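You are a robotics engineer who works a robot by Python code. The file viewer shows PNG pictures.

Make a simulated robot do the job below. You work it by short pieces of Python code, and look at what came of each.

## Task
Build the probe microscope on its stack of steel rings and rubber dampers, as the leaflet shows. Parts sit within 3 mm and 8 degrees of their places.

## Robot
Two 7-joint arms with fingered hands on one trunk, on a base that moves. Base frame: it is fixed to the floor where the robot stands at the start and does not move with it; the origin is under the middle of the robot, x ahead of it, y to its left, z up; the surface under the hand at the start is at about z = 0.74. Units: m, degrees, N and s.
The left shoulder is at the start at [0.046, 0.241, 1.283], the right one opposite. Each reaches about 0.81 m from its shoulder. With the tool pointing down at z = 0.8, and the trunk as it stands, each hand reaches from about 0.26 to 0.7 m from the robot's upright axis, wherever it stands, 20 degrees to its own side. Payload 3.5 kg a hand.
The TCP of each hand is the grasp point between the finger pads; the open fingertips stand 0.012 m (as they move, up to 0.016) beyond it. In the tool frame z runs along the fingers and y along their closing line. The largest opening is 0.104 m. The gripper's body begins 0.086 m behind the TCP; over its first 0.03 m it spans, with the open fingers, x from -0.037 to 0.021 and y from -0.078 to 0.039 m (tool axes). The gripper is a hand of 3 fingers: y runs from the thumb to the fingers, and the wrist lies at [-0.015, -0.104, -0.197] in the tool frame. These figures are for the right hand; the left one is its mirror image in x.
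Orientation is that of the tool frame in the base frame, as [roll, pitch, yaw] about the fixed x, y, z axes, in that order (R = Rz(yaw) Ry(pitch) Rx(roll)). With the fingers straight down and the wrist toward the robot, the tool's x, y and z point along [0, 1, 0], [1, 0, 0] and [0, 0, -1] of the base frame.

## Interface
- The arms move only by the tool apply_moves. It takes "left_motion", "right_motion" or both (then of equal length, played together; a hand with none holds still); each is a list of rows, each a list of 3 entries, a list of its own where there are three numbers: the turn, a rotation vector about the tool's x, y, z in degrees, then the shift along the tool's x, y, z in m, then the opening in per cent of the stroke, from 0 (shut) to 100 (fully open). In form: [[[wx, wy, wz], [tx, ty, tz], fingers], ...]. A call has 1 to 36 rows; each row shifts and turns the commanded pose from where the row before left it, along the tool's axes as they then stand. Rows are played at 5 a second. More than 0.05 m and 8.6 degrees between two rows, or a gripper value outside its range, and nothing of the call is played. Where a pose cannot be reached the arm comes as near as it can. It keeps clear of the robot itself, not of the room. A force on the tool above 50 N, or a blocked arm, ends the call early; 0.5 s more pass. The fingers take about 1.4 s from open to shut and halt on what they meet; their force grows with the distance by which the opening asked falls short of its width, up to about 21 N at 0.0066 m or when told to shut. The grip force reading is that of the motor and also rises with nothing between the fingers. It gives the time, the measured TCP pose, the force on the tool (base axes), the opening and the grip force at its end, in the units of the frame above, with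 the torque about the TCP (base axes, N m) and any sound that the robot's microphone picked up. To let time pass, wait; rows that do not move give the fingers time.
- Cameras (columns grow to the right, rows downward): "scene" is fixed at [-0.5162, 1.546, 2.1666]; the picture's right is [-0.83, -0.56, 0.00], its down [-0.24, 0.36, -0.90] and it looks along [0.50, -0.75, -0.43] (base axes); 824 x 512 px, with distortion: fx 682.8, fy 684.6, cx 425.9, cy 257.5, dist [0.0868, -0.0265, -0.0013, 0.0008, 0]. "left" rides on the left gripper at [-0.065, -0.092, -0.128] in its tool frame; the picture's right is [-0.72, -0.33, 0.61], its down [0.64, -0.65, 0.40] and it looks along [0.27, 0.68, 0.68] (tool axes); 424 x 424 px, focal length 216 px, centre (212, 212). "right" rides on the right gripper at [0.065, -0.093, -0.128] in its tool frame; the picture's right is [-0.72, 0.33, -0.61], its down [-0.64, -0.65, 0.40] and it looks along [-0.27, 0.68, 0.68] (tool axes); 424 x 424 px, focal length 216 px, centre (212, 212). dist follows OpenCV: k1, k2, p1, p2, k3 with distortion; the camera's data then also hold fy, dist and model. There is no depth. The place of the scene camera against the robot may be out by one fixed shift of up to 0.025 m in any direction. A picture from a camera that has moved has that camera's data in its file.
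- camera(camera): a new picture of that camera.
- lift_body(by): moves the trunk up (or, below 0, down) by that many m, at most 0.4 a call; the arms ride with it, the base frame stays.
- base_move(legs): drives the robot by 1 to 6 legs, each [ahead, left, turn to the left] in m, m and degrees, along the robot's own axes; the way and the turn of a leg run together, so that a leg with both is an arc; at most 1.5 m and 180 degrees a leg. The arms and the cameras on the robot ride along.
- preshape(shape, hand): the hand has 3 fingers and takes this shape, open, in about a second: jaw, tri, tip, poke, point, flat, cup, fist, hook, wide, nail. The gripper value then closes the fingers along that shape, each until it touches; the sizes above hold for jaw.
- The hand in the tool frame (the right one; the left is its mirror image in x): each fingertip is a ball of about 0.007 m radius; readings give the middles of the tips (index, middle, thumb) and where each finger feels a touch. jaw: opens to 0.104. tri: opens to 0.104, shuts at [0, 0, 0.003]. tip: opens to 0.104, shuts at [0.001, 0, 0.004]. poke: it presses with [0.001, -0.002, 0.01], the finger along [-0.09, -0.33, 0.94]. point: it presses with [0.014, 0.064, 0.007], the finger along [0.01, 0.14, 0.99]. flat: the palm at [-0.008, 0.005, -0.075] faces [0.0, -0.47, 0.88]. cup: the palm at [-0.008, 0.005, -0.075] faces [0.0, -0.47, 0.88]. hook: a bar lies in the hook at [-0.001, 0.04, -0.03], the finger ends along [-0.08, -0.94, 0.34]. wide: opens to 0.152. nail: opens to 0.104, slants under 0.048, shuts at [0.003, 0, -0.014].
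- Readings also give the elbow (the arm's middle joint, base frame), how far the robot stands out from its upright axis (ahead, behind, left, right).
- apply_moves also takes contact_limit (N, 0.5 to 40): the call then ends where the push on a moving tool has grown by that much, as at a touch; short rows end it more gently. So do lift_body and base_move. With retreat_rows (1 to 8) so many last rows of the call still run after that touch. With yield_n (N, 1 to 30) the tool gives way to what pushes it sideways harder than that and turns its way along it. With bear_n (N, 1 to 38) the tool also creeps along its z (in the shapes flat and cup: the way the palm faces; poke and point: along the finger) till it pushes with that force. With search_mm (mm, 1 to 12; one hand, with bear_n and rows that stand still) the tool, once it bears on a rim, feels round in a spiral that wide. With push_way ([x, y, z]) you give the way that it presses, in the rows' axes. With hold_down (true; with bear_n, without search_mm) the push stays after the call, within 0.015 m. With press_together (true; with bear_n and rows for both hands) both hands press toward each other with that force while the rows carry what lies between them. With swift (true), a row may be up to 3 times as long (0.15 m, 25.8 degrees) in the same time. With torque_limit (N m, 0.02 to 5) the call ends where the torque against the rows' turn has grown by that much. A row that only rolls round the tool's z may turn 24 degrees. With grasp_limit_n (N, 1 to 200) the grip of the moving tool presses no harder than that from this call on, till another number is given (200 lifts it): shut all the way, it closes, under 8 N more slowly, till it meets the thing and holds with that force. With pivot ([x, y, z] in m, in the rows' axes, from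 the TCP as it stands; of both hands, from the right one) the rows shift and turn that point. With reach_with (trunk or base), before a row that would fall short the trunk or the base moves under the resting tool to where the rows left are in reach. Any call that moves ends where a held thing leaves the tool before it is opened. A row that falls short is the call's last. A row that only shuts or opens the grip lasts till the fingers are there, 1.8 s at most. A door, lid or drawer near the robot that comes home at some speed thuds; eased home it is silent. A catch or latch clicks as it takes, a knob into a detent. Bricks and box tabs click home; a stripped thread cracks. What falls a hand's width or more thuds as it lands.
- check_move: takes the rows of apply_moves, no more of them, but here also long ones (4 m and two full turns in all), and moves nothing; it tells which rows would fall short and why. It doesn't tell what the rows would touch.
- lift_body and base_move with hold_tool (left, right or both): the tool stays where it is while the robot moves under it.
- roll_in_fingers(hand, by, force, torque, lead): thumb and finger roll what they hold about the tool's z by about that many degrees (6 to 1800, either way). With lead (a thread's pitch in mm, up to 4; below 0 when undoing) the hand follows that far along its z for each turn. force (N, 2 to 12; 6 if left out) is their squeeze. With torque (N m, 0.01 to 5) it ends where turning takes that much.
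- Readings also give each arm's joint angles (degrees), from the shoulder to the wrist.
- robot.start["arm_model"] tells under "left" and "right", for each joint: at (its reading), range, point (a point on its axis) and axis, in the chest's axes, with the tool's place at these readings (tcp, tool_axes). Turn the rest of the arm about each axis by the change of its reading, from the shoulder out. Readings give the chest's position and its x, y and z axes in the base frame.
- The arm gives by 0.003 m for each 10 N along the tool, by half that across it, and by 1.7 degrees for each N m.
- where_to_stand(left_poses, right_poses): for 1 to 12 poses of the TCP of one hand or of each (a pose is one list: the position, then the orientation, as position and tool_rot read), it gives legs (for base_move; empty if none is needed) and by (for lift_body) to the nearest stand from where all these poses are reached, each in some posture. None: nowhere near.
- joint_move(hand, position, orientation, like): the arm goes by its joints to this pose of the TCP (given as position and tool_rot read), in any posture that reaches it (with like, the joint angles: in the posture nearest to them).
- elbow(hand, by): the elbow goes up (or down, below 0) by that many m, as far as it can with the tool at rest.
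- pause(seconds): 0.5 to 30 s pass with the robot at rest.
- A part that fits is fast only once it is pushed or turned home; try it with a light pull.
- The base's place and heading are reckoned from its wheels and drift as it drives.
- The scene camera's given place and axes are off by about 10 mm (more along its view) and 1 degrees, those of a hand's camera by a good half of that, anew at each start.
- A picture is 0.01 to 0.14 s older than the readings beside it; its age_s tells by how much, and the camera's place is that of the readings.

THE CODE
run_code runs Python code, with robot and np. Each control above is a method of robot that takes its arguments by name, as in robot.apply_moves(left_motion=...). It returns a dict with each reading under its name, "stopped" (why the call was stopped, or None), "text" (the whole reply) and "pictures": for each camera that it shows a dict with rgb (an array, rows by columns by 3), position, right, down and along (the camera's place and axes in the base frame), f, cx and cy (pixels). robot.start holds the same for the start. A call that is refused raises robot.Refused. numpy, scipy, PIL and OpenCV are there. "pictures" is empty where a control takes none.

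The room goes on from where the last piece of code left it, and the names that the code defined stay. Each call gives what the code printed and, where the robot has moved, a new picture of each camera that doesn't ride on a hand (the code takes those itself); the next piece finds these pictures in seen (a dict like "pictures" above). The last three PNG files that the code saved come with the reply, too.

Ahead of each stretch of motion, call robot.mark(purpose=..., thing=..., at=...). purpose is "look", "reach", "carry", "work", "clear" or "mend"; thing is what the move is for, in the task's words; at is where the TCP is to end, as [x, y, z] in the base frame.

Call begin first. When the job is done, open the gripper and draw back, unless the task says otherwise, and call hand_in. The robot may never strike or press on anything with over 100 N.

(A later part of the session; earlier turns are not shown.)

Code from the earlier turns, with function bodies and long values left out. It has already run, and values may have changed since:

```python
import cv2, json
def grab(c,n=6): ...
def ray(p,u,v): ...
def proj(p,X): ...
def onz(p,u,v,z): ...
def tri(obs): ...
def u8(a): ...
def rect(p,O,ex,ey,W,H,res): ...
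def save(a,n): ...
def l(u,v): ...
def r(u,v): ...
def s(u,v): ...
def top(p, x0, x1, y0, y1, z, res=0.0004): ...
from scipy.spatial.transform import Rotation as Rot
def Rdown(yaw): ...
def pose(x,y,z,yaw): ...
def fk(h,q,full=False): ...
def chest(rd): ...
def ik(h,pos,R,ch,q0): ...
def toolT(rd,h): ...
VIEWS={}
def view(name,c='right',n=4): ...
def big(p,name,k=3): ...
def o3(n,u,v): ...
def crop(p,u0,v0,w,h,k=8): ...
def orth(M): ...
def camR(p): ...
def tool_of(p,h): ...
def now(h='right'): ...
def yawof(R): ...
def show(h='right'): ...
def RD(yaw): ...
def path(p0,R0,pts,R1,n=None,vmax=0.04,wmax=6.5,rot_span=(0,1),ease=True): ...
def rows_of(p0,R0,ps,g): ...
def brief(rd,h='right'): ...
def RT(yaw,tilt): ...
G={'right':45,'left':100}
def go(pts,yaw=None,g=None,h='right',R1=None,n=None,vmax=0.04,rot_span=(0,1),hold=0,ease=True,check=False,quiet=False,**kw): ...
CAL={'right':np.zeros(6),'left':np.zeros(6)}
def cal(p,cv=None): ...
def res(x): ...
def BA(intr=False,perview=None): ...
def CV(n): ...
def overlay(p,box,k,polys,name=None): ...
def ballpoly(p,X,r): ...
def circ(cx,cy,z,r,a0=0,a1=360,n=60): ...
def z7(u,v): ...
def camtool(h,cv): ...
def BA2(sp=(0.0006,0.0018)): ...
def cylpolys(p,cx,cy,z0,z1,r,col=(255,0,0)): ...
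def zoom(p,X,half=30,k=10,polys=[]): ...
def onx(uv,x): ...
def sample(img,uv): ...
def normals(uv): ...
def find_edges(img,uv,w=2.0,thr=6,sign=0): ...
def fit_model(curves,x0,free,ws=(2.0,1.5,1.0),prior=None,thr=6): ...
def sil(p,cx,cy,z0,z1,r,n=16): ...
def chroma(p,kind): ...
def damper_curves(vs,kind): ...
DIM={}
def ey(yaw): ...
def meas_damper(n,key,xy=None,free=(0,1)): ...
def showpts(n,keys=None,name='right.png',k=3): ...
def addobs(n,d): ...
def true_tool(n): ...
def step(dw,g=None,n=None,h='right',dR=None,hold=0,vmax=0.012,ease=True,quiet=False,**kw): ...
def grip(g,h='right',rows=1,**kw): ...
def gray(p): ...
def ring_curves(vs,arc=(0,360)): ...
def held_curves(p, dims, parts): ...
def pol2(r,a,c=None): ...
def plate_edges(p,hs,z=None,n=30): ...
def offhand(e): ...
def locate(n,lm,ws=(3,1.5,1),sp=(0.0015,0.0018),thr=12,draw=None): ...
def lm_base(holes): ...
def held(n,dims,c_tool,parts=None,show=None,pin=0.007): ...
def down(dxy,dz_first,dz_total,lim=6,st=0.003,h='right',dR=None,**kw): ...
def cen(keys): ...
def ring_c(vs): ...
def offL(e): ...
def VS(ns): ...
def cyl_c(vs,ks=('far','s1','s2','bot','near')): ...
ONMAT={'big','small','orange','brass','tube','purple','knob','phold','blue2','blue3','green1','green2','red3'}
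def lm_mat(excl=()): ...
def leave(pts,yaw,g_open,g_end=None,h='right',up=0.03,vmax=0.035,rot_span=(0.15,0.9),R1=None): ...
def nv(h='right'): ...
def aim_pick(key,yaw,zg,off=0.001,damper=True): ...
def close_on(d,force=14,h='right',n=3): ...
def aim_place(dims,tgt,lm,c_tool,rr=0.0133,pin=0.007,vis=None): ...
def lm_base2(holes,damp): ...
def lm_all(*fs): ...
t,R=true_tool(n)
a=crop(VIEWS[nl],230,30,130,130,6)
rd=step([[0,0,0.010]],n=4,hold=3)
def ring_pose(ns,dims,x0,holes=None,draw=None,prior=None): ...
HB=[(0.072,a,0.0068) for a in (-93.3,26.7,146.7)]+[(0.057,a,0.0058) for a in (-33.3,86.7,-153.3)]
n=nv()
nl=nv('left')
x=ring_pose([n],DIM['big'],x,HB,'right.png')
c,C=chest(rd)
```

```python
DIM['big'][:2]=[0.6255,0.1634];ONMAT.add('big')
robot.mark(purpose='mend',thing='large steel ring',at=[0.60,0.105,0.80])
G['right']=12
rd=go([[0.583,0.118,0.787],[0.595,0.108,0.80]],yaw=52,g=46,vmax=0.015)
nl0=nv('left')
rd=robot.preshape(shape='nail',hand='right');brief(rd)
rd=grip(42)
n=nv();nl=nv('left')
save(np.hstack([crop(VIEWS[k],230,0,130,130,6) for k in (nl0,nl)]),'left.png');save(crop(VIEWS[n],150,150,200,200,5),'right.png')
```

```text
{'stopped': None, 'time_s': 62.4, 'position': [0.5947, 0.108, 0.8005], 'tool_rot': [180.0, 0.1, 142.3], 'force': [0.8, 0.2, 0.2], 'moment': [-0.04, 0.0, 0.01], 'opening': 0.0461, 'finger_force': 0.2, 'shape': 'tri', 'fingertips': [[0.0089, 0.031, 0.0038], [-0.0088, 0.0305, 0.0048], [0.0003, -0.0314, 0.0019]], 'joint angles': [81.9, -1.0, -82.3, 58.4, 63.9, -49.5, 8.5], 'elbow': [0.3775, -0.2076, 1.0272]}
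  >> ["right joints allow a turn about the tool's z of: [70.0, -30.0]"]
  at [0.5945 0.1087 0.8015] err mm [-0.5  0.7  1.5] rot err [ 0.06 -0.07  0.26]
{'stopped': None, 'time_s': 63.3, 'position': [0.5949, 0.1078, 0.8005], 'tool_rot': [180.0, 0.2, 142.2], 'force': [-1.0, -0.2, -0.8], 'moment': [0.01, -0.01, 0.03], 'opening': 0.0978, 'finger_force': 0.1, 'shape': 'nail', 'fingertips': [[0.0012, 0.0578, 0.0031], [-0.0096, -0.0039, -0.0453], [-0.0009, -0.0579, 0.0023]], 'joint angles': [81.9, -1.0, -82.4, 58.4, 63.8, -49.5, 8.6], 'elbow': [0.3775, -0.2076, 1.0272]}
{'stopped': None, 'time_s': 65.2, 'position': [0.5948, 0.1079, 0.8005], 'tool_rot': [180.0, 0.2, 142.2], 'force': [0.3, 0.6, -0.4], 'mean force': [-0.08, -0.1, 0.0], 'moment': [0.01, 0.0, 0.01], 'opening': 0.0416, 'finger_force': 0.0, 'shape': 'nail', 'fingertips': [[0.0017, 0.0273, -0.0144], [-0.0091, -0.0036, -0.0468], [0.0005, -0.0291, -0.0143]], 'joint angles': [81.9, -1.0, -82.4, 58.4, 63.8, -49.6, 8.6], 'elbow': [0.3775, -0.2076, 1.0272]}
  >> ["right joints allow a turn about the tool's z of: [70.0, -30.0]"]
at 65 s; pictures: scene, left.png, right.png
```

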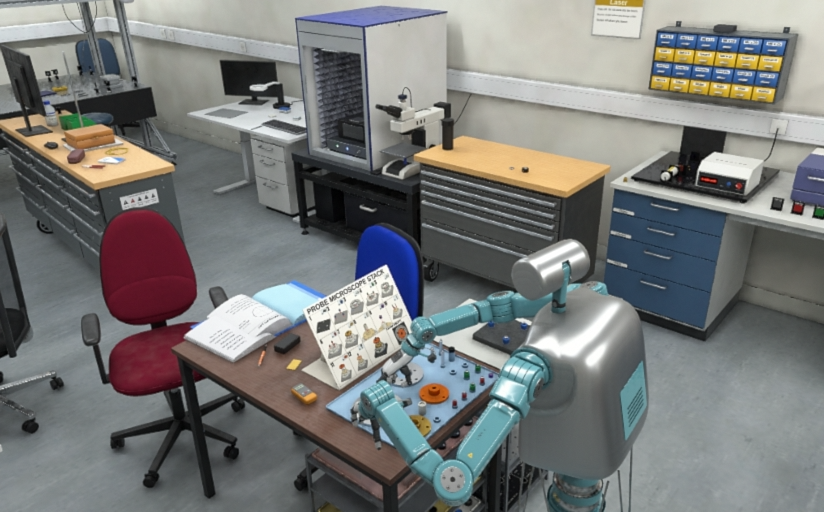

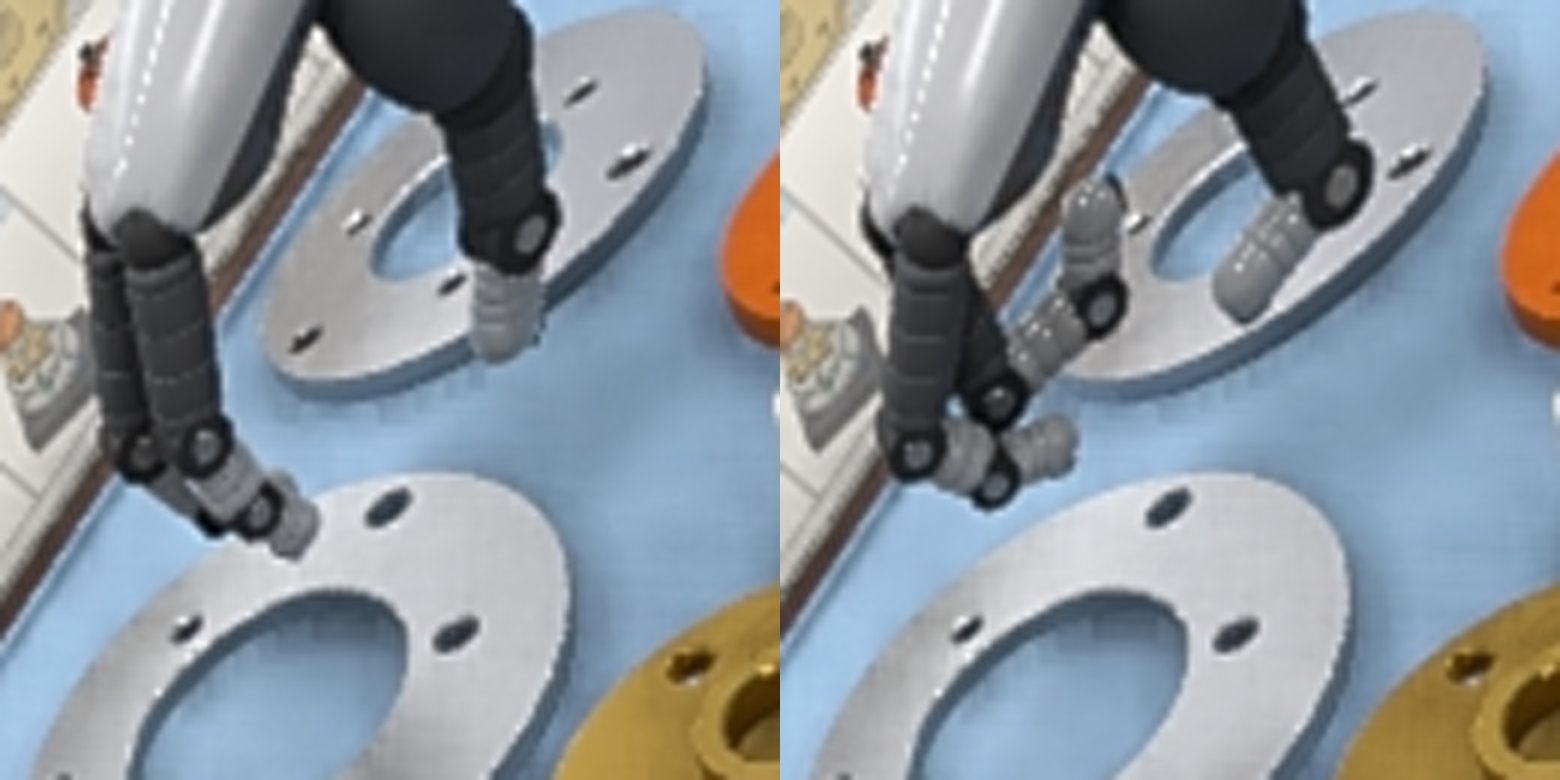

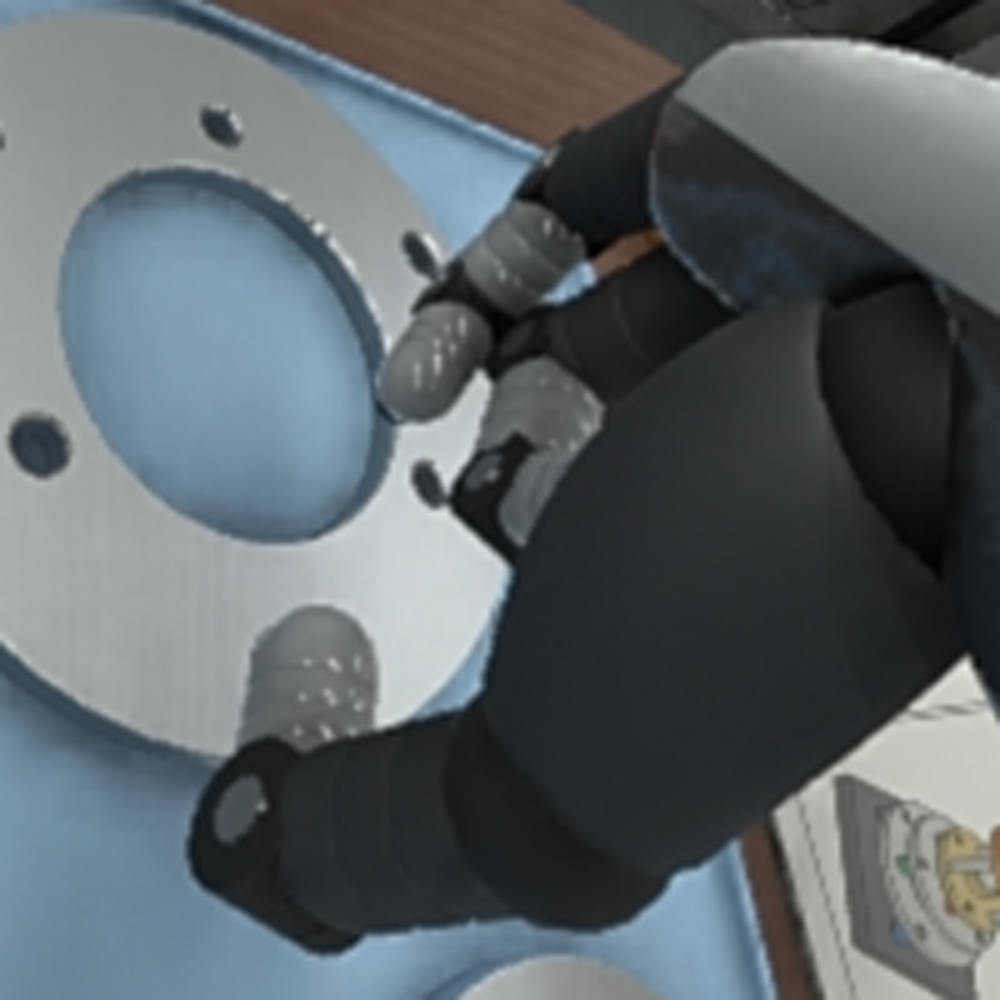

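```python
def both_rows(ptsR,RR,ptsL,RL,gR,gL,n=None,vmax=0.035,spanR=(0,1),spanL=(0,1)):
    pr,Rr=now('right');pl,Rl=now('left')
    if n is None: n=max(len(path(pr,Rr,ptsR,RR,vmax=vmax,rot_span=spanR)),len(path(pl,Rl,ptsL,RL,vmax=vmax,rot_span=spanL)))
    return rows_of(pr,Rr,path(pr,Rr,ptsR,RR,n=n,rot_span=spanR),gR),rows_of(pl,Rl,path(pl,Rl,ptsL,RL,n=n,rot_span=spanL),gL)
rr,rl=both_rows([[0.595,-0.0645,0.80]],RD(90),[[0.595,0.2,0.85],[0.595,0.0645,0.80]],RD(-90),51,51)
print(len(rr));print(robot.check_move(right_motion=rr,left_motion=rl)['text'])
```

```text
15
every row is in reach
left fingertips at the last pose, as now bent (base frame): [[0.59, 0.007, 0.797], [0.607, 0.006, 0.796], [0.596, 0.124, 0.798]]
right fingertips at the last pose, as now bent (base frame): [[0.594, -0.037, 0.812], [0.605, -0.069, 0.845], [0.595, -0.094, 0.813]]
at 65 s; pictures: scene
```

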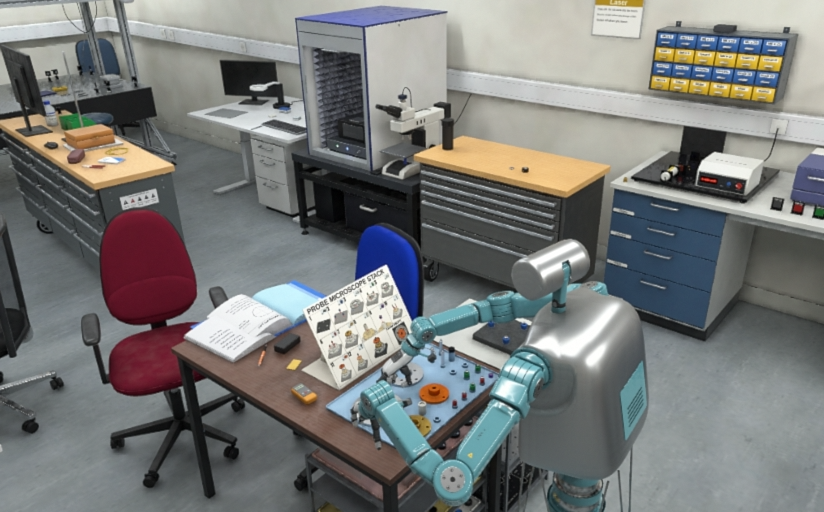

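```python
robot.mark(purpose='reach',thing='large steel ring, with both hands',at=[0.6255,0.099,0.756])
rd=robot.preshape(shape='tri',hand='right')
rd=robot.preshape(shape='tri',hand='left')
rd=robot.base_move(legs=[[0.03,0.163,0]],hold_tool='right')
print(rd['text'])
n=nv();locate(n,lm_mat(),ws=(6,4,2.5,1.5,1),sp=(0.005,0.01),draw='right.png')
print(true_tool(n)[0],now()[0])
```

```text
time_s: 71.0
left_position: [0.4974, 0.5641, 0.8896]
left_tool_rot: [-179.8, 0.1, 65.4]
left_force: [-0.1, -0.3, -0.2]
left_moment: [0.01, -0.03, 0.01]
left_opening: 0.102
left_finger_force: 0.1
left_shape: tri
left_fingertips: [[-0.0098, 0.0576, 0.0035], [0.009, 0.0588, 0.0042], [0.0005, -0.0585, 0.0025]]
left_joint angles: [15.8, 58.6, 12.7, 113.9, 71.2, -80.4, -8.3]
left_elbow: [0.159, 0.6652, 0.973]
right_position: [0.5943, 0.1092, 0.8015]
right_tool_rot: [180.0, 0.2, 142.3]
right_force: [-0.6, 0.1, 0.3]
right_moment: [0.01, -0.01, 0.01]
right_opening: 0.0949
right_finger_force: 0.0
right_shape: tri
right_fingertips: [[0.0084, 0.0589, 0.0018], [-0.0093, 0.059, 0.0038], [0.0004, -0.0588, 0.0007]]
right_joint angles: [78.7, 30.8, -80.9, 90.5, 65.2, -50.5, 8.5]
right_elbow: [0.3745, -0.2067, 1.0225]
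trunk travel left (down, up): [-0.221, 0.533]
robot x, y, heading: [0.0284, 0.1631, 0.2]
stands out: [0.626, 0.24, 0.573, 0.438]
chest position: [0.1003, 0.1637, 1.1265]
chest axes: [[0.9799, 0.0019, -0.1993], [-0.002, 1.0, -0.0004], [0.1993, 0.0008, 0.9799]]
locate r26 n 227 med 0.14 [-1.99 -2.27  2.45] [-0.18  0.23  0.16] sd [0.12 0.22 0.13]
[0.59343595 0.10799457 0.79936642] [0.59330056 0.11102257 0.80180356]
at 73 s; pictures: scene, right.png
```

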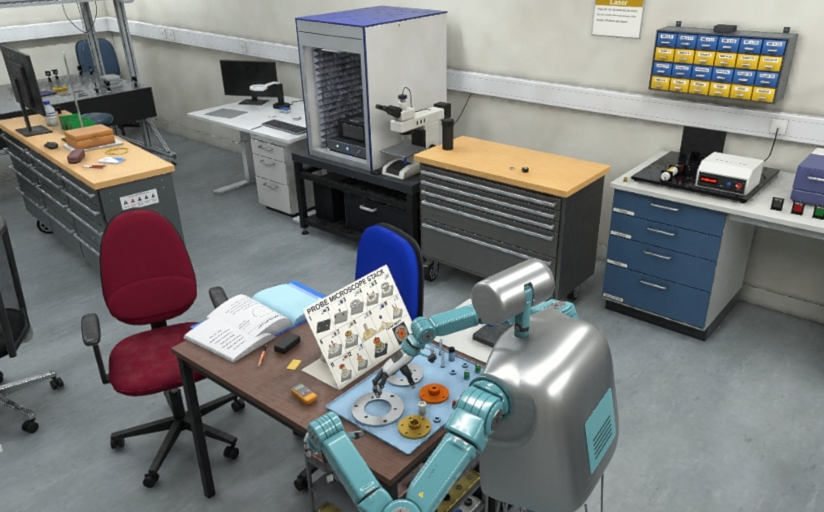

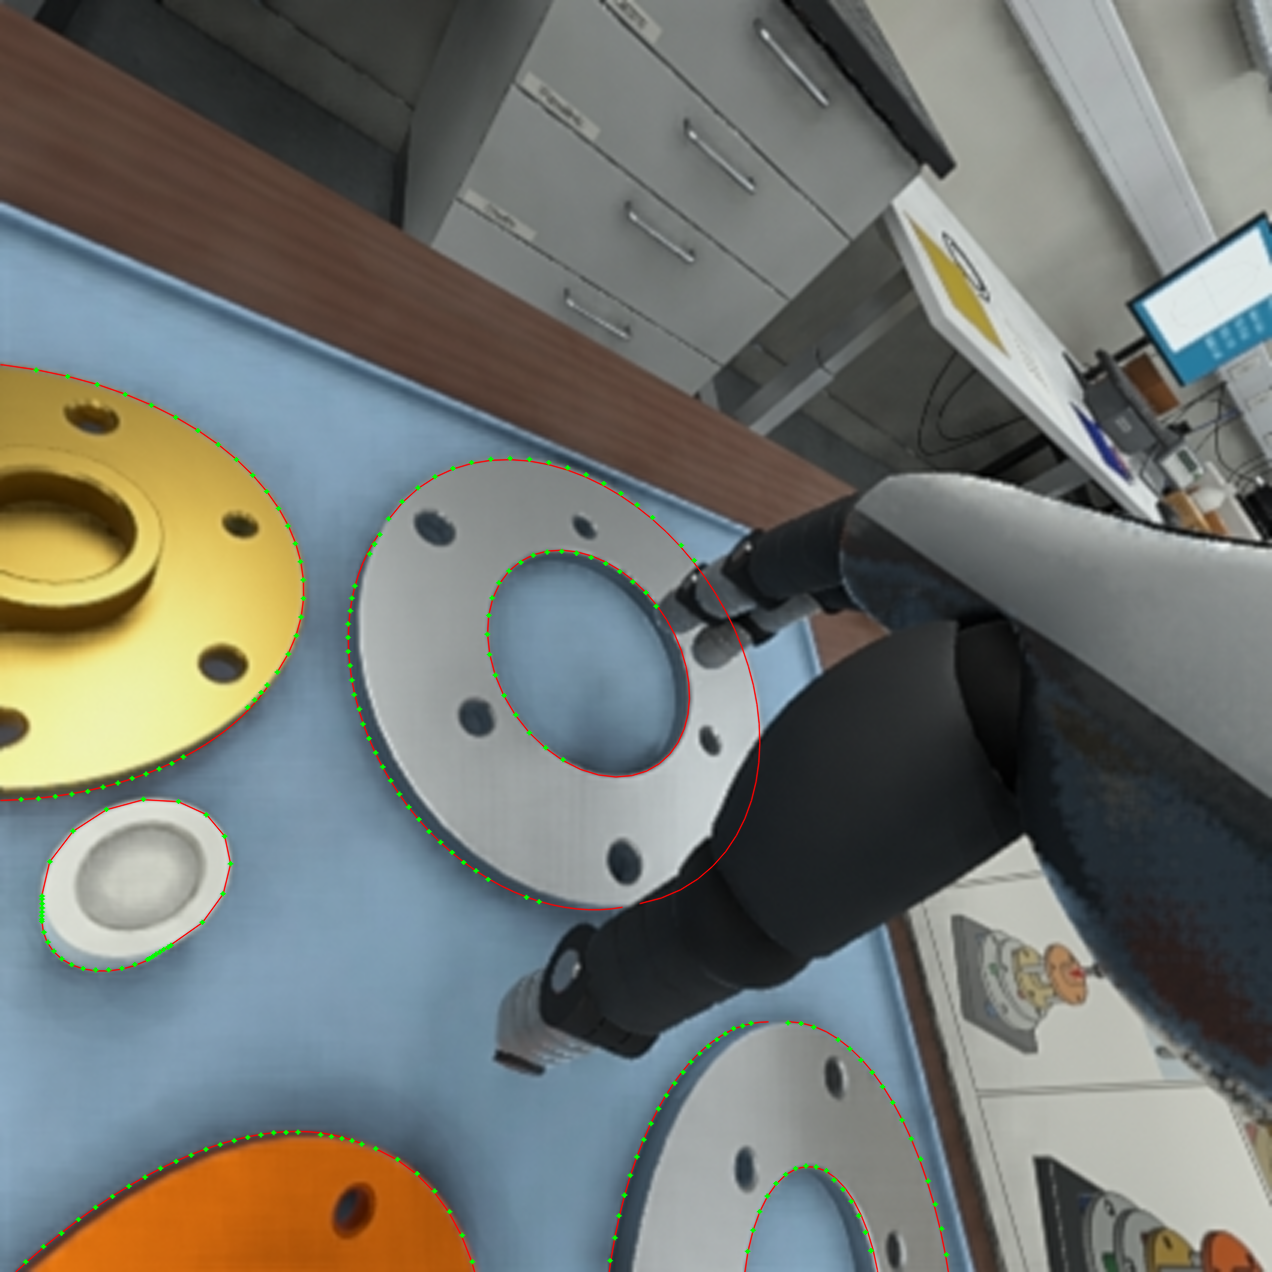

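```python
ims=[top(CV(k),0.52,0.74,0.18,0.30,0.7485,0.00025) for k in ['l0','l2','l3']]
for im in ims:
    cv2.circle(im,(int((0.30-0.1634)/0.00025),int((0.74-0.6255)/0.00025)),int(0.085/0.00025),(255,0,0),1)
    for yy in np.arange(0.24,0.29,0.01): cv2.line(im,(int((0.30-yy)/0.00025),450),(int((0.30-yy)/0.00025),470),(255,255,0),1)
save(np.hstack(ims),'left.png')
print(tri([(CV('l0'),622/3,668/3),(CV('l3'),609/3,451/3),(CV('r4'),639/3,104/3)]))
print(tri([(CV('l0'),768/3,1093/3),(CV('l2'),834/3,1138/3),(CV('l3'),1122/3,634/3),(CV('r12'),377/3,320/3)]))
```

```text
(array([0.77782206, 0.24660149, 0.74846438]), [np.float64(0.0010269818316657549), np.float64(0.002548735305693972), np.float64(0.0028776843109225617)])
(array([0.42045542, 0.27909334, 0.74922983]), [np.float64(0.0003621713328634102), np.float64(0.0002982108500580272), np.float64(0.001415526654660896), np.float64(0.0016557698400235684)])
at 73 s; pictures: left.png
```

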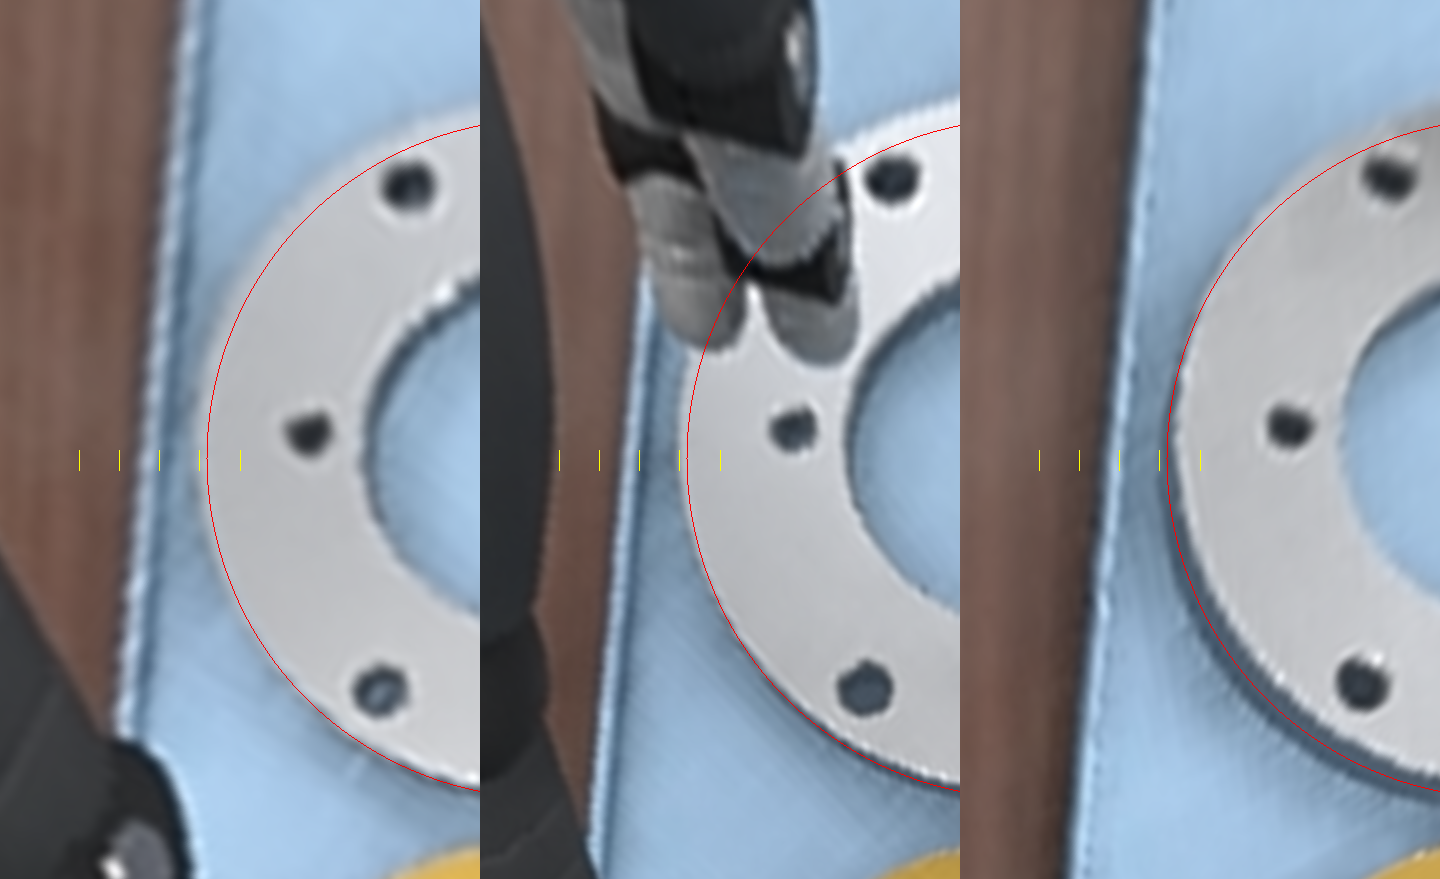

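```python
OFF=np.array([0.0,0.002,0.0015])
gR=np.array([0.6255,0.1634-0.0645,0.756])
RR=RT(90,-1.5);RL=RT(-90,-1.5)
hvR=gR+OFF+[0,0,0.023];hvL=np.array([0.6255,0.245,0.783])+OFF
rr,rl=both_rows([hvR+[-0.008,0.002,0.016],hvR],RR,[[0.57,0.42,0.86],hvL+[-0.005,0.03,0.03],hvL],RL,51,51,spanR=(0,0.85),spanL=(0,0.85))
print(len(rr));t_=robot.check_move(right_motion=rr,left_motion=rl)['text'];print(t_)
assert 'every row' in t_
rd=robot.apply_moves(right_motion=rr,left_motion=rl);G['right']=G['left']=51;brief(rd);brief(rd,'left')
n=nv();locate(n,lm_mat(),ws=(6,4,2.5,1.5,1),sp=(0.004,0.004),draw='right.png')
nl=nv('left');locate(nl,lm_mat(),ws=(6,4,2.5,1.5,1),sp=(0.004,0.004),draw='left.png')
for k in (n,nl):
    t,R=true_tool(k);print(k,np.round(t,4),np.round(Rot.from_matrix(R).as_euler('xyz',degrees=True),2))
```

```text
16
every row is in reach
left fingertips at the last pose, as now bent (base frame): [[0.616, 0.19, 0.783], [0.634, 0.189, 0.782], [0.625, 0.307, 0.781]]
right fingertips at the last pose, as now bent (base frame): [[0.618, 0.158, 0.779], [0.635, 0.158, 0.777], [0.626, 0.04, 0.777]]
{'stopped': None, 'time_s': 78.8, 'position': [0.6267, 0.0979, 0.7786], 'tool_rot': [178.5, 0.0, 179.9], 'force': [-0.3, -0.3, 0.4], 'moment': [0.03, 0.01, -0.01], 'opening': 0.0525, 'finger_force': 0.1, 'shape': 'tri', 'fingertips': [[0.009, 0.0328, 0.0041], [-0.0092, 0.034, 0.0035], [-0.0006, -0.0336, 0.0033]], 'joint angles': [77.9, 17.2, -71.9, 52.5, 100.7, -65.6, -66.5], 'elbow': [0.3962, -0.1389, 1.0101]}
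  >> ["left joints allow a turn about the tool's z of: [20.0, -180.0]", "right joints allow a turn about the tool's z of: [180.0, -20.0]"]
{'stopped': None, 'time_s': 78.8, 'position': [0.626, 0.2467, 0.784], 'tool_rot': [178.6, 0.0, 0.0], 'force': [-0.2, -0.1, 0.5], 'moment': [0.08, -0.03, -0.02], 'opening': 0.053, 'finger_force': 0.1, 'shape': 'tri', 'fingertips': [[-0.0092, 0.0333, 0.0042], [0.0091, 0.0335, 0.0039], [-0.0005, -0.0331, 0.0036]], 'joint angles': [65.8, 11.2, -37.8, 54.0, 71.8, -82.5, -68.2], 'elbow': [0.3745, 0.4453, 0.9668]}
  >> ["left joints allow a turn about the tool's z of: [20.0, -180.0]", "right joints allow a turn about the tool's z of: [180.0, -20.0]"]
locate r27 n 237 med 0.17 [-0.85 -2.57  2.39] [-0.12  0.2   0.25] sd [0.16 0.18 0.17]
locate l28 n 490 med 0.21 [ 2.52 -0.01  0.89] [ 0.13 -0.34  0.28] sd [0.19 0.09 0.19]
r27 [0.6255 0.0969 0.7776] [178.29  -0.34 179.7 ]
l28 [0.6265 0.2471 0.7828] [178.63   0.45  -0.32]
at 79 s; pictures: scene, right.png, left.png
```

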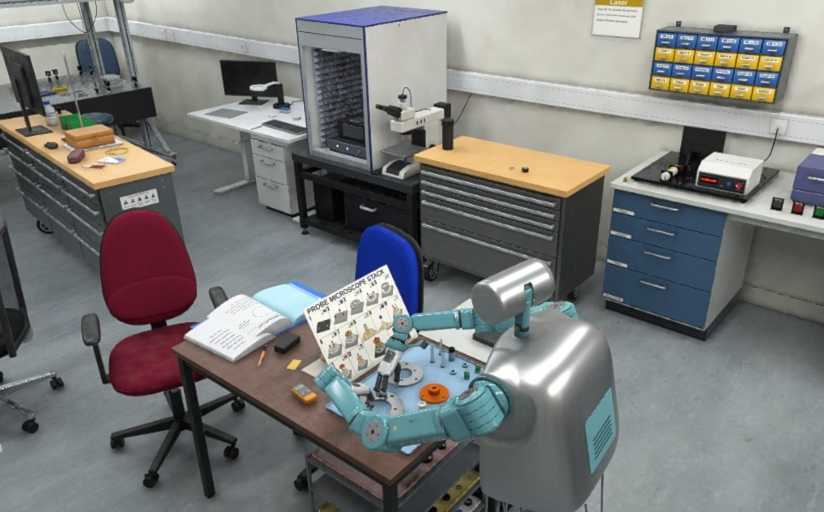

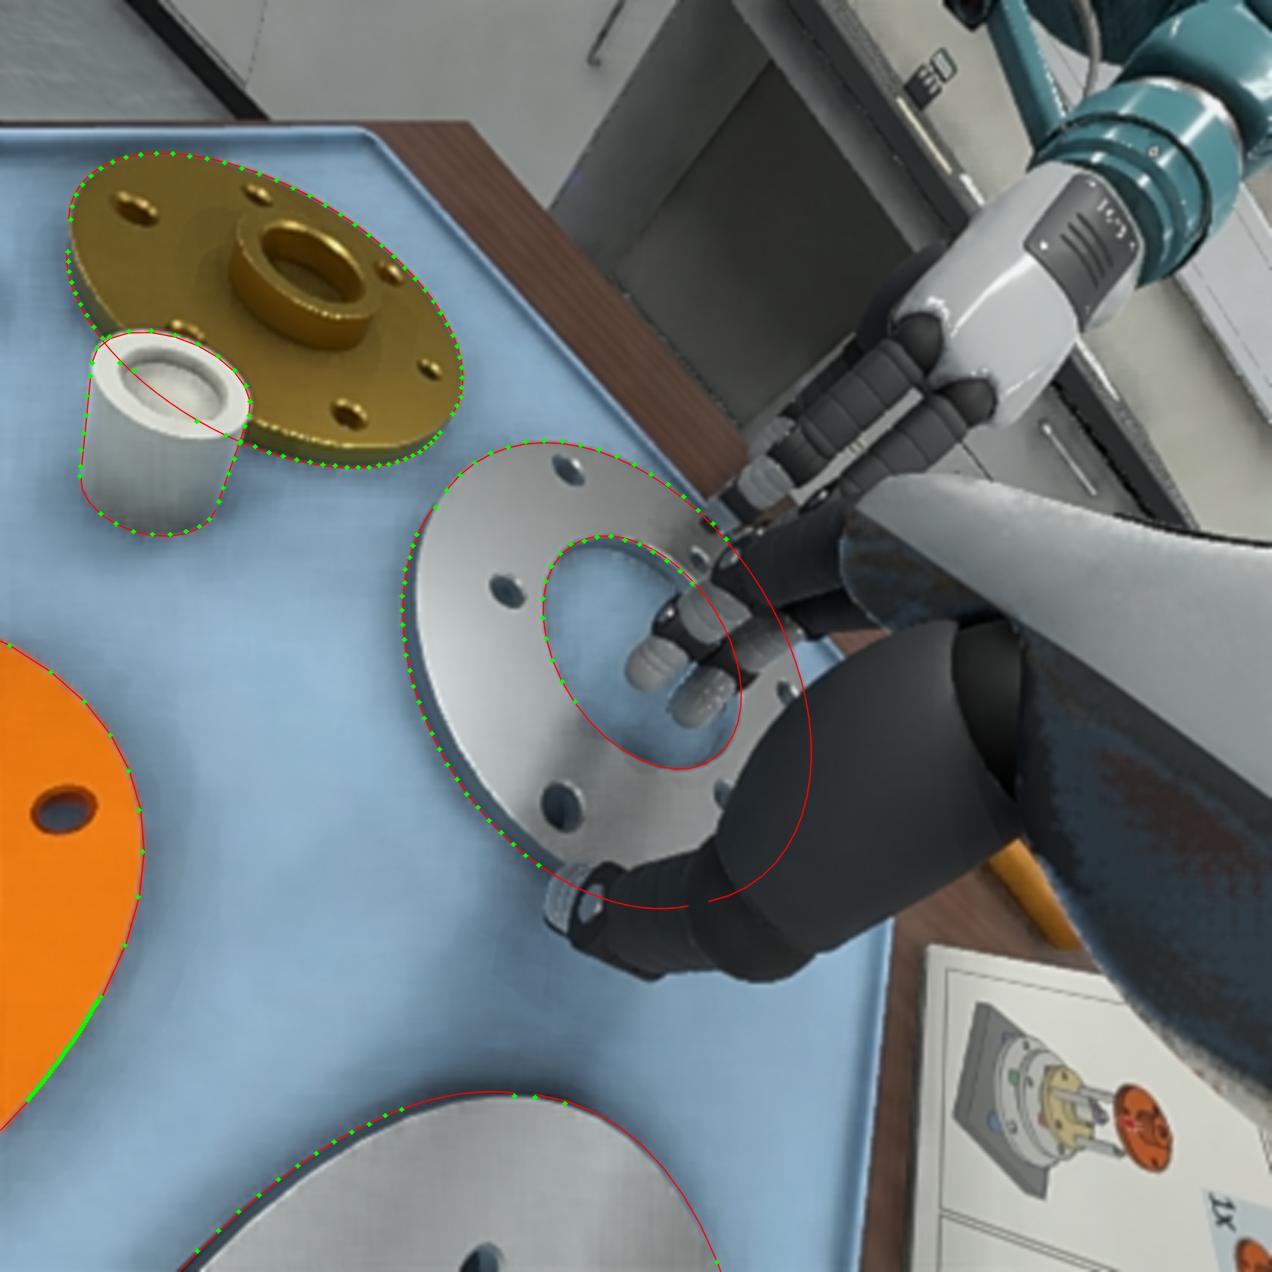

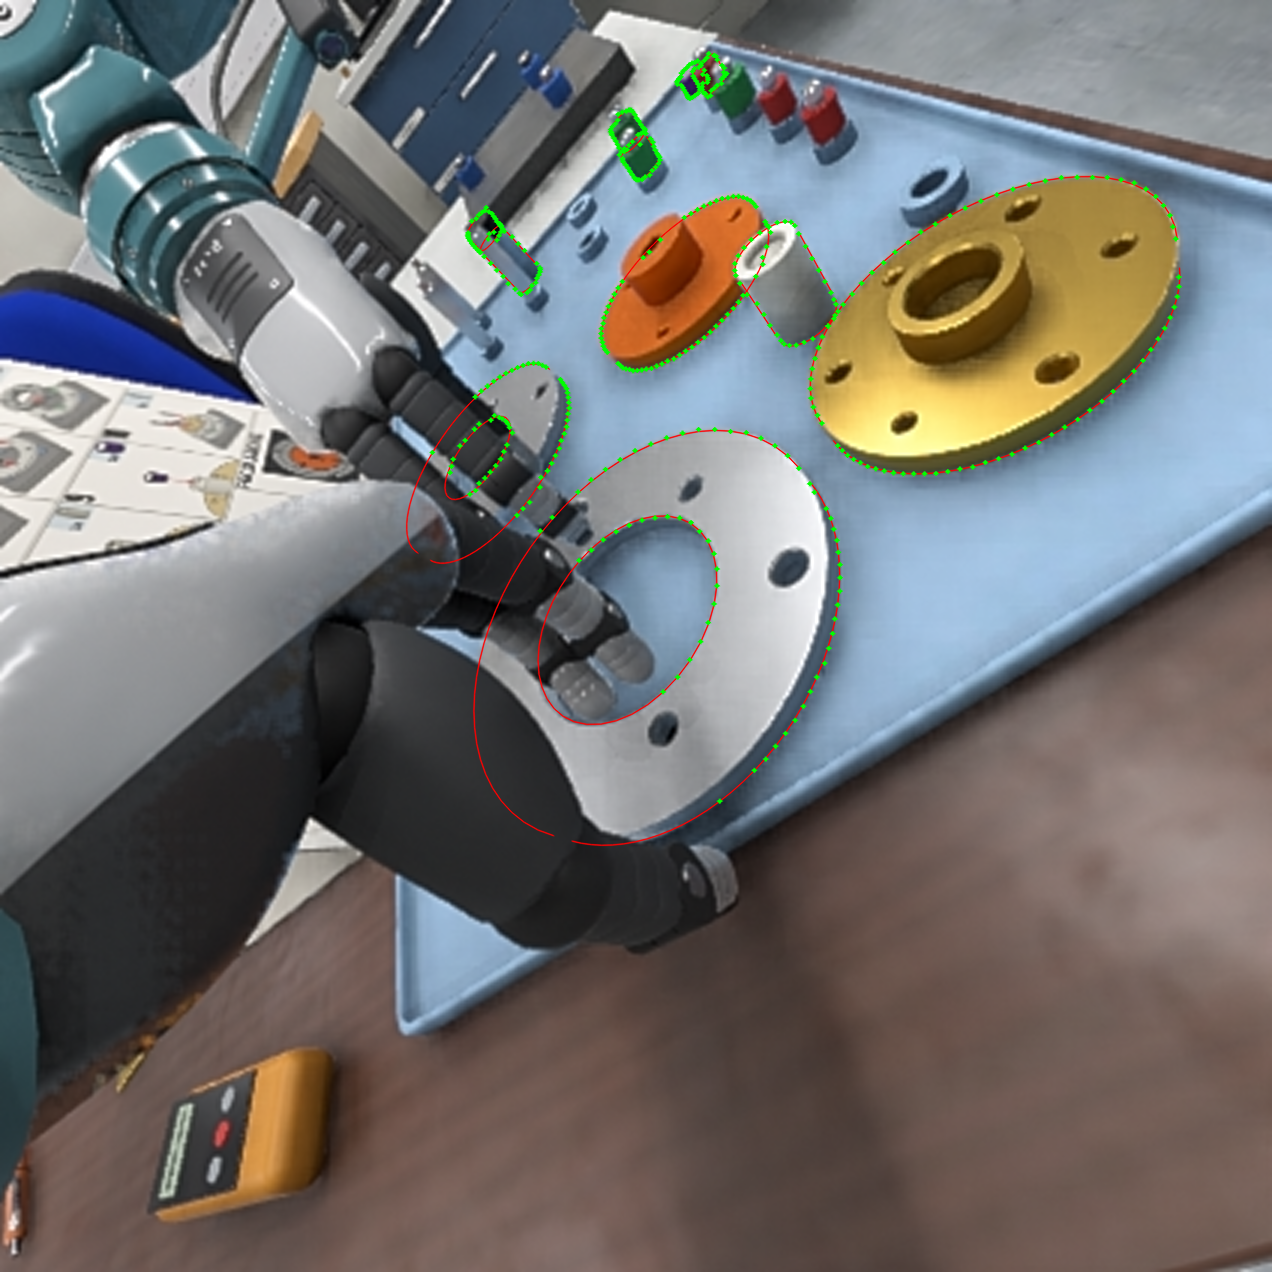

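```python
def Z(g): return [[0,0,0],[0,0,0],float(g)]
def drop_rows(h,dxy,dz,k=4,g=None):
    p0,R0=now(h);g=G[h] if g is None else g
    fr={3:[(.7,.35),(1,.75),(1,1)],4:[(.6,.25),(1,.6),(1,.87),(1,1)]}[k]
    return rows_of(p0,R0,[(p0+[dxy[0]*a,dxy[1]*a,-dz*b],R0) for a,b in fr],g)
robot.mark(purpose='reach',thing='large steel ring',at=[0.6255,0.099,0.755])
rd=robot.apply_moves(right_motion=drop_rows('right',[0,0.0018],0.0205))
rd=robot.apply_moves(right_motion=[Z(51)]*3,bear_n=7,hold_down=True);brief(rd)
n=nv();locate(n,lm_mat(),ws=(6,4,2.5,1.5,1),sp=(0.004,0.004));print(true_tool(n)[0])
rd=robot.apply_moves(right_motion=[Z(0)]*2,bear_n=7,grasp_limit_n=200);brief(rd);G['right']=0
n=nv();locate(n,lm_mat(),ws=(6,4,2.5,1.5,1),sp=(0.004,0.004));print(true_tool(n)[0])
save(crop(VIEWS[n],130,130,200,200,5),'right.png')
```

```text
{'stopped': None, 'time_s': 80.9, 'position': [0.6269, 0.1016, 0.757], 'tool_rot': [178.8, 0.1, 179.9], 'force': [-0.4, -0.4, 7.2], 'mean force': [0.19, -0.47, 4.87], 'still pressing with': 7, 'moment': [-0.32, 0.04, 0.0], 'opening': 0.053, 'finger_force': 0.2, 'shape': 'tri', 'fingertips': [[0.009, 0.0328, 0.0041], [-0.0092, 0.034, 0.0035], [0.0, -0.0359, 0.003]], 'touch': [None, None, [0.0041, -0.0388, 0.0109]], 'joint angles': [76.1, 15.1, -71.6, 48.7, 100.1, -64.4, -69.3], 'elbow': [0.3934, -0.1287, 1.0052]}
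  >> ["right joints allow a turn about the tool's z of: [170.0, -10.0]"]
locate r29 n 224 med 0.18 [-0.67 -2.51  2.59] [-0.3   0.18  0.27] sd [0.13 0.12 0.14]
[0.62507436 0.09968073 0.7552954 ]
{'stopped': None, 'time_s': 83.3, 'position': [0.6256, 0.0997, 0.759], 'tool_rot': [178.8, 0.1, -180.0], 'force': [-0.3, -2.3, 6.1], 'mean force': [-0.39, -2.71, 6.46], 'moment': [-0.16, 0.02, 0.08], 'opening': 0.0349, 'finger_force': 20.6, 'shape': 'tri', 'fingertips': [[0.0076, 0.0259, 0.0036], [-0.0092, 0.0255, 0.0037], [-0.0003, -0.0253, 0.0026]], 'touch': [[0.0085, 0.0214, 0.0038], [-0.0111, 0.0211, 0.0041], [0.001, -0.0223, 0.0059]], 'joint angles': [76.2, 15.2, -71.6, 48.5, 100.1, -64.7, -69.5], 'elbow': [0.3934, -0.1287, 1.0052]}
  >> ["right joints allow a turn about the tool's z of: [170.0, -10.0]"]
locate r30 n 227 med 0.19 [ 0.05 -2.16  1.33] [-0.09  0.34  0.33] sd [0.13 0.16 0.17]
[0.62557759 0.09776003 0.75617823]
at 83 s; pictures: scene, right.png
```

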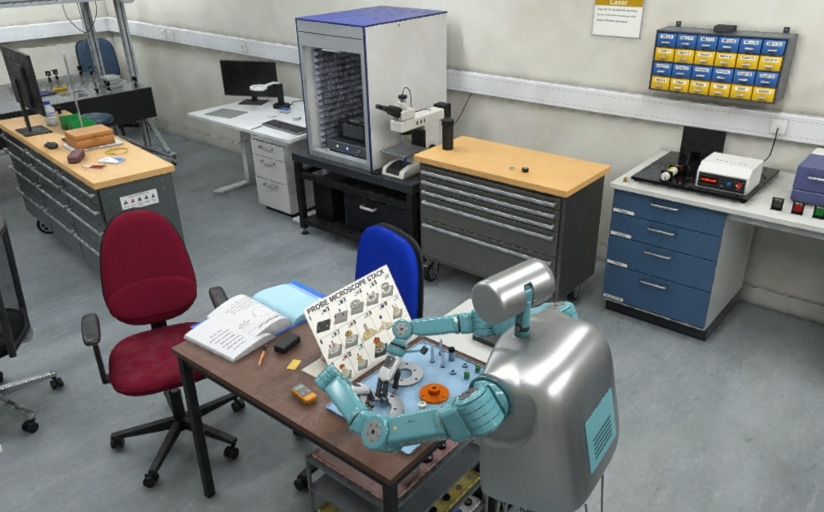

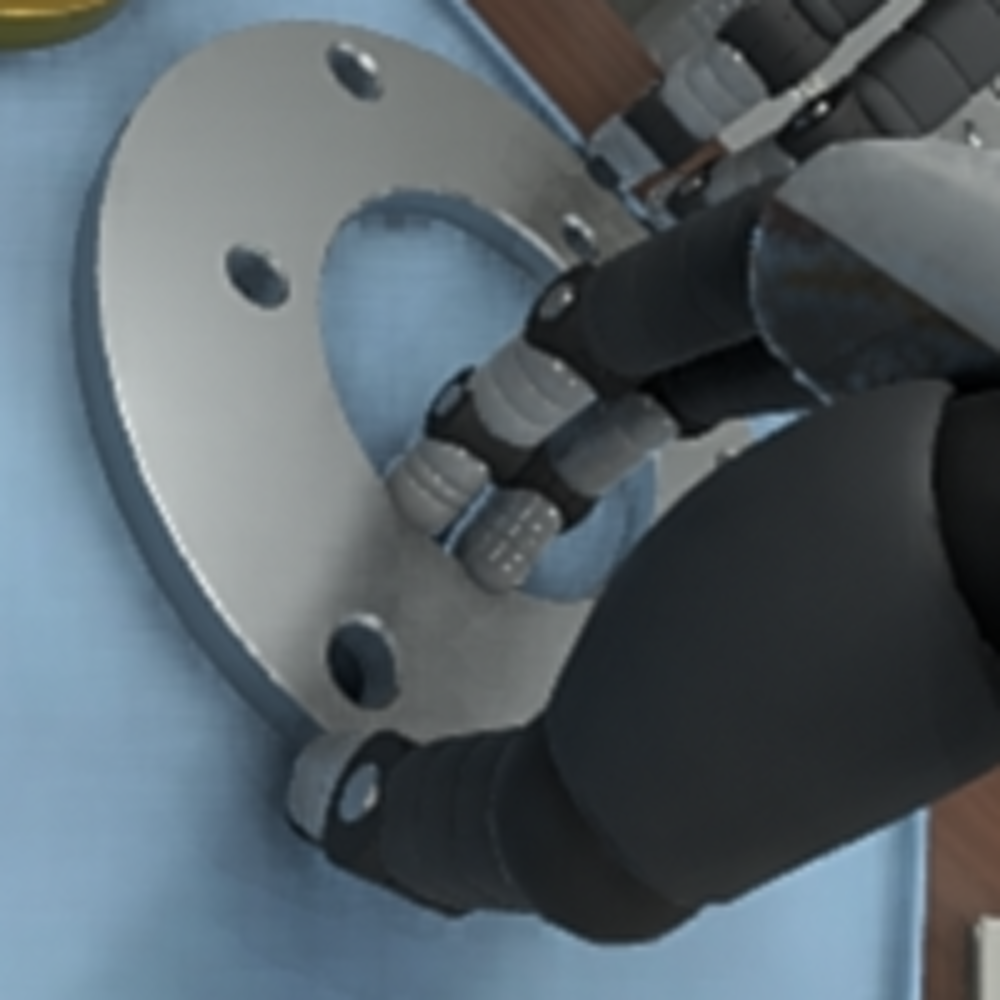

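```python
ims=[]
for k,h,fts,box in [('r27','right',[[0.009,0.0333,0.004],[-0.009,0.0337,0.0039],[0,-0.0335,0.003]],(165,195,90,130)),('l28','left',[[-0.009,0.0333,0.004],[0.009,0.0337,0.0039],[0,-0.0335,0.003]],(169,195,90,130))]:
    ct=camtool(h,CAL[h])
    im=overlay(VIEWS[k],box,8,[(ballpoly(ct,np.array(f),0.0067),(255,0,0)) for f in fts])
    ims.append(im if h=='right' else im[:,::-1])
    print([np.round(proj(ct,np.array(f)),1) for f in fts])
save(np.hstack(ims),'left.png')
```

```text
[array([215. , 222.1]), array([229.6, 234.6]), array([193.5, 298.9])]
[array([210.2, 219.6]), array([196.3, 231.7]), array([231.7, 291.4])]
at 83 s; pictures: left.png
```

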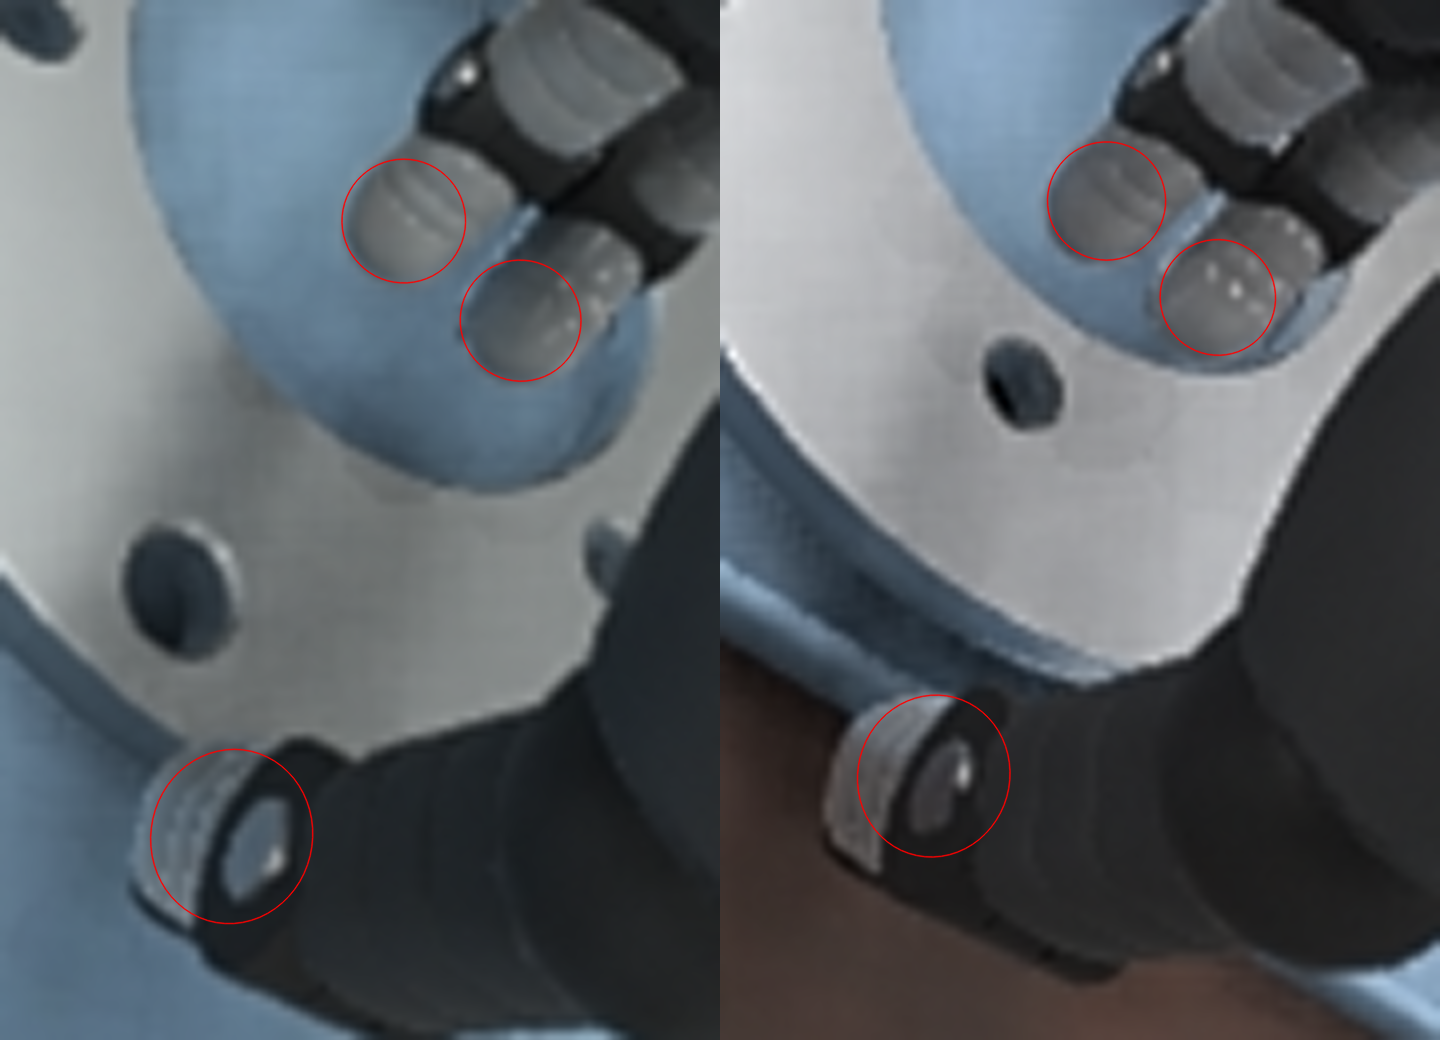

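```python
robot.mark(purpose='work',thing='large steel ring, slid clear of the tray rim',at=[0.6255,0.084,0.756])
pr,Rr=now('right');pl,Rl=now('left')
rr=rows_of(pr,Rr,path(pr,Rr,[pr+[0,-0.0145,0]],Rr,n=6),0)
Rl1=Rl@Rot.from_rotvec([0.9,0,0],degrees=True).as_matrix()
rl=rows_of(pl,Rl,path(pl,Rl,[pl+[-0.001,-0.028,-0.008]],Rl1,n=6),50)
rd=robot.apply_moves(right_motion=rr,left_motion=rl);G['left']=50;brief(rd);brief(rd,'left')
ONMAT.discard('big')
n=nv();locate(n,lm_mat(),ws=(6,4,2.5,1.5,1),sp=(0.004,0.004))
nl=nv('left');locate(nl,lm_mat(),ws=(6,4,2.5,1.5,1),sp=(0.004,0.004))
xb=ring_pose([nl,n],DIM['big'],np.r_[0.6255,0.150,0.753,0,0,0],HB,'left.png',prior=np.array([.005,.005,.001,.01,.01,.05]))
for k in (n,nl):
    t,R=true_tool(k);print(k,np.round(t,4),np.round(Rot.from_matrix(R).as_euler('xyz',degrees=True),2))
```

```text
{'stopped': None, 'time_s': 85.2, 'position': [0.6262, 0.0891, 0.7569], 'tool_rot': [178.1, 0.1, -179.8], 'force': [-1.2, 5.5, 3.7], 'moment': [0.05, 0.03, 0.03], 'opening': 0.0347, 'finger_force': 21.3, 'shape': 'tri', 'fingertips': [[0.0092, 0.0268, 0.0036], [-0.0084, 0.0266, 0.0041], [-0.0001, -0.0232, 0.0034]], 'touch': [[0.0094, 0.0227, 0.0048], [-0.0094, 0.0223, 0.004], [0.0011, -0.0184, 0.0038]], 'joint angles': [75.5, 16.9, -70.5, 49.5, 100.7, -65.2, -70.8], 'elbow': [0.392, -0.1393, 1.003]}
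  >> ["left joints allow a turn about the tool's z of: [20.0, -170.0]", "right joints allow a turn about the tool's z of: [180.0, -10.0]"]
{'stopped': None, 'time_s': 85.2, 'position': [0.6248, 0.2206, 0.7757], 'tool_rot': [179.5, 0.1, 0.1], 'force': [1.2, 0.2, 0.2], 'moment': [-0.01, 0.01, -0.02], 'opening': 0.0521, 'finger_force': 0.1, 'shape': 'tri', 'fingertips': [[-0.0092, 0.0333, 0.0042], [0.0089, 0.0331, 0.004], [-0.0005, -0.0331, 0.0036]], 'joint angles': [66.4, 7.5, -39.4, 51.5, 69.6, -80.5, -66.8], 'elbow': [0.3782, 0.4237, 0.9674]}
  >> ["left joints allow a turn about the tool's z of: [20.0, -170.0]", "right joints allow a turn about the tool's z of: [180.0, -10.0]"]
locate r31 n 166 med 0.17 [-1.43 -2.32  1.53] [-0.35  0.2   0.24] sd [0.22 0.13 0.16]
locate l32 n 411 med 0.21 [2.7  0.79 0.51] [-0.06 -0.27  0.21] sd [0.21 0.09 0.21]
ring [0.6259 0.1523 0.7545] tilt [ 2.22 -0.12] spin 0.06 (169, 0.38)
r31 [0.6246 0.0884 0.7555] [ 1.7758e+02 -1.6000e-01 -1.7997e+02]
l32 [0.6252 0.2199 0.7757] [179.56   0.43  -0.26]
at 85 s; pictures: scene, left.png
```

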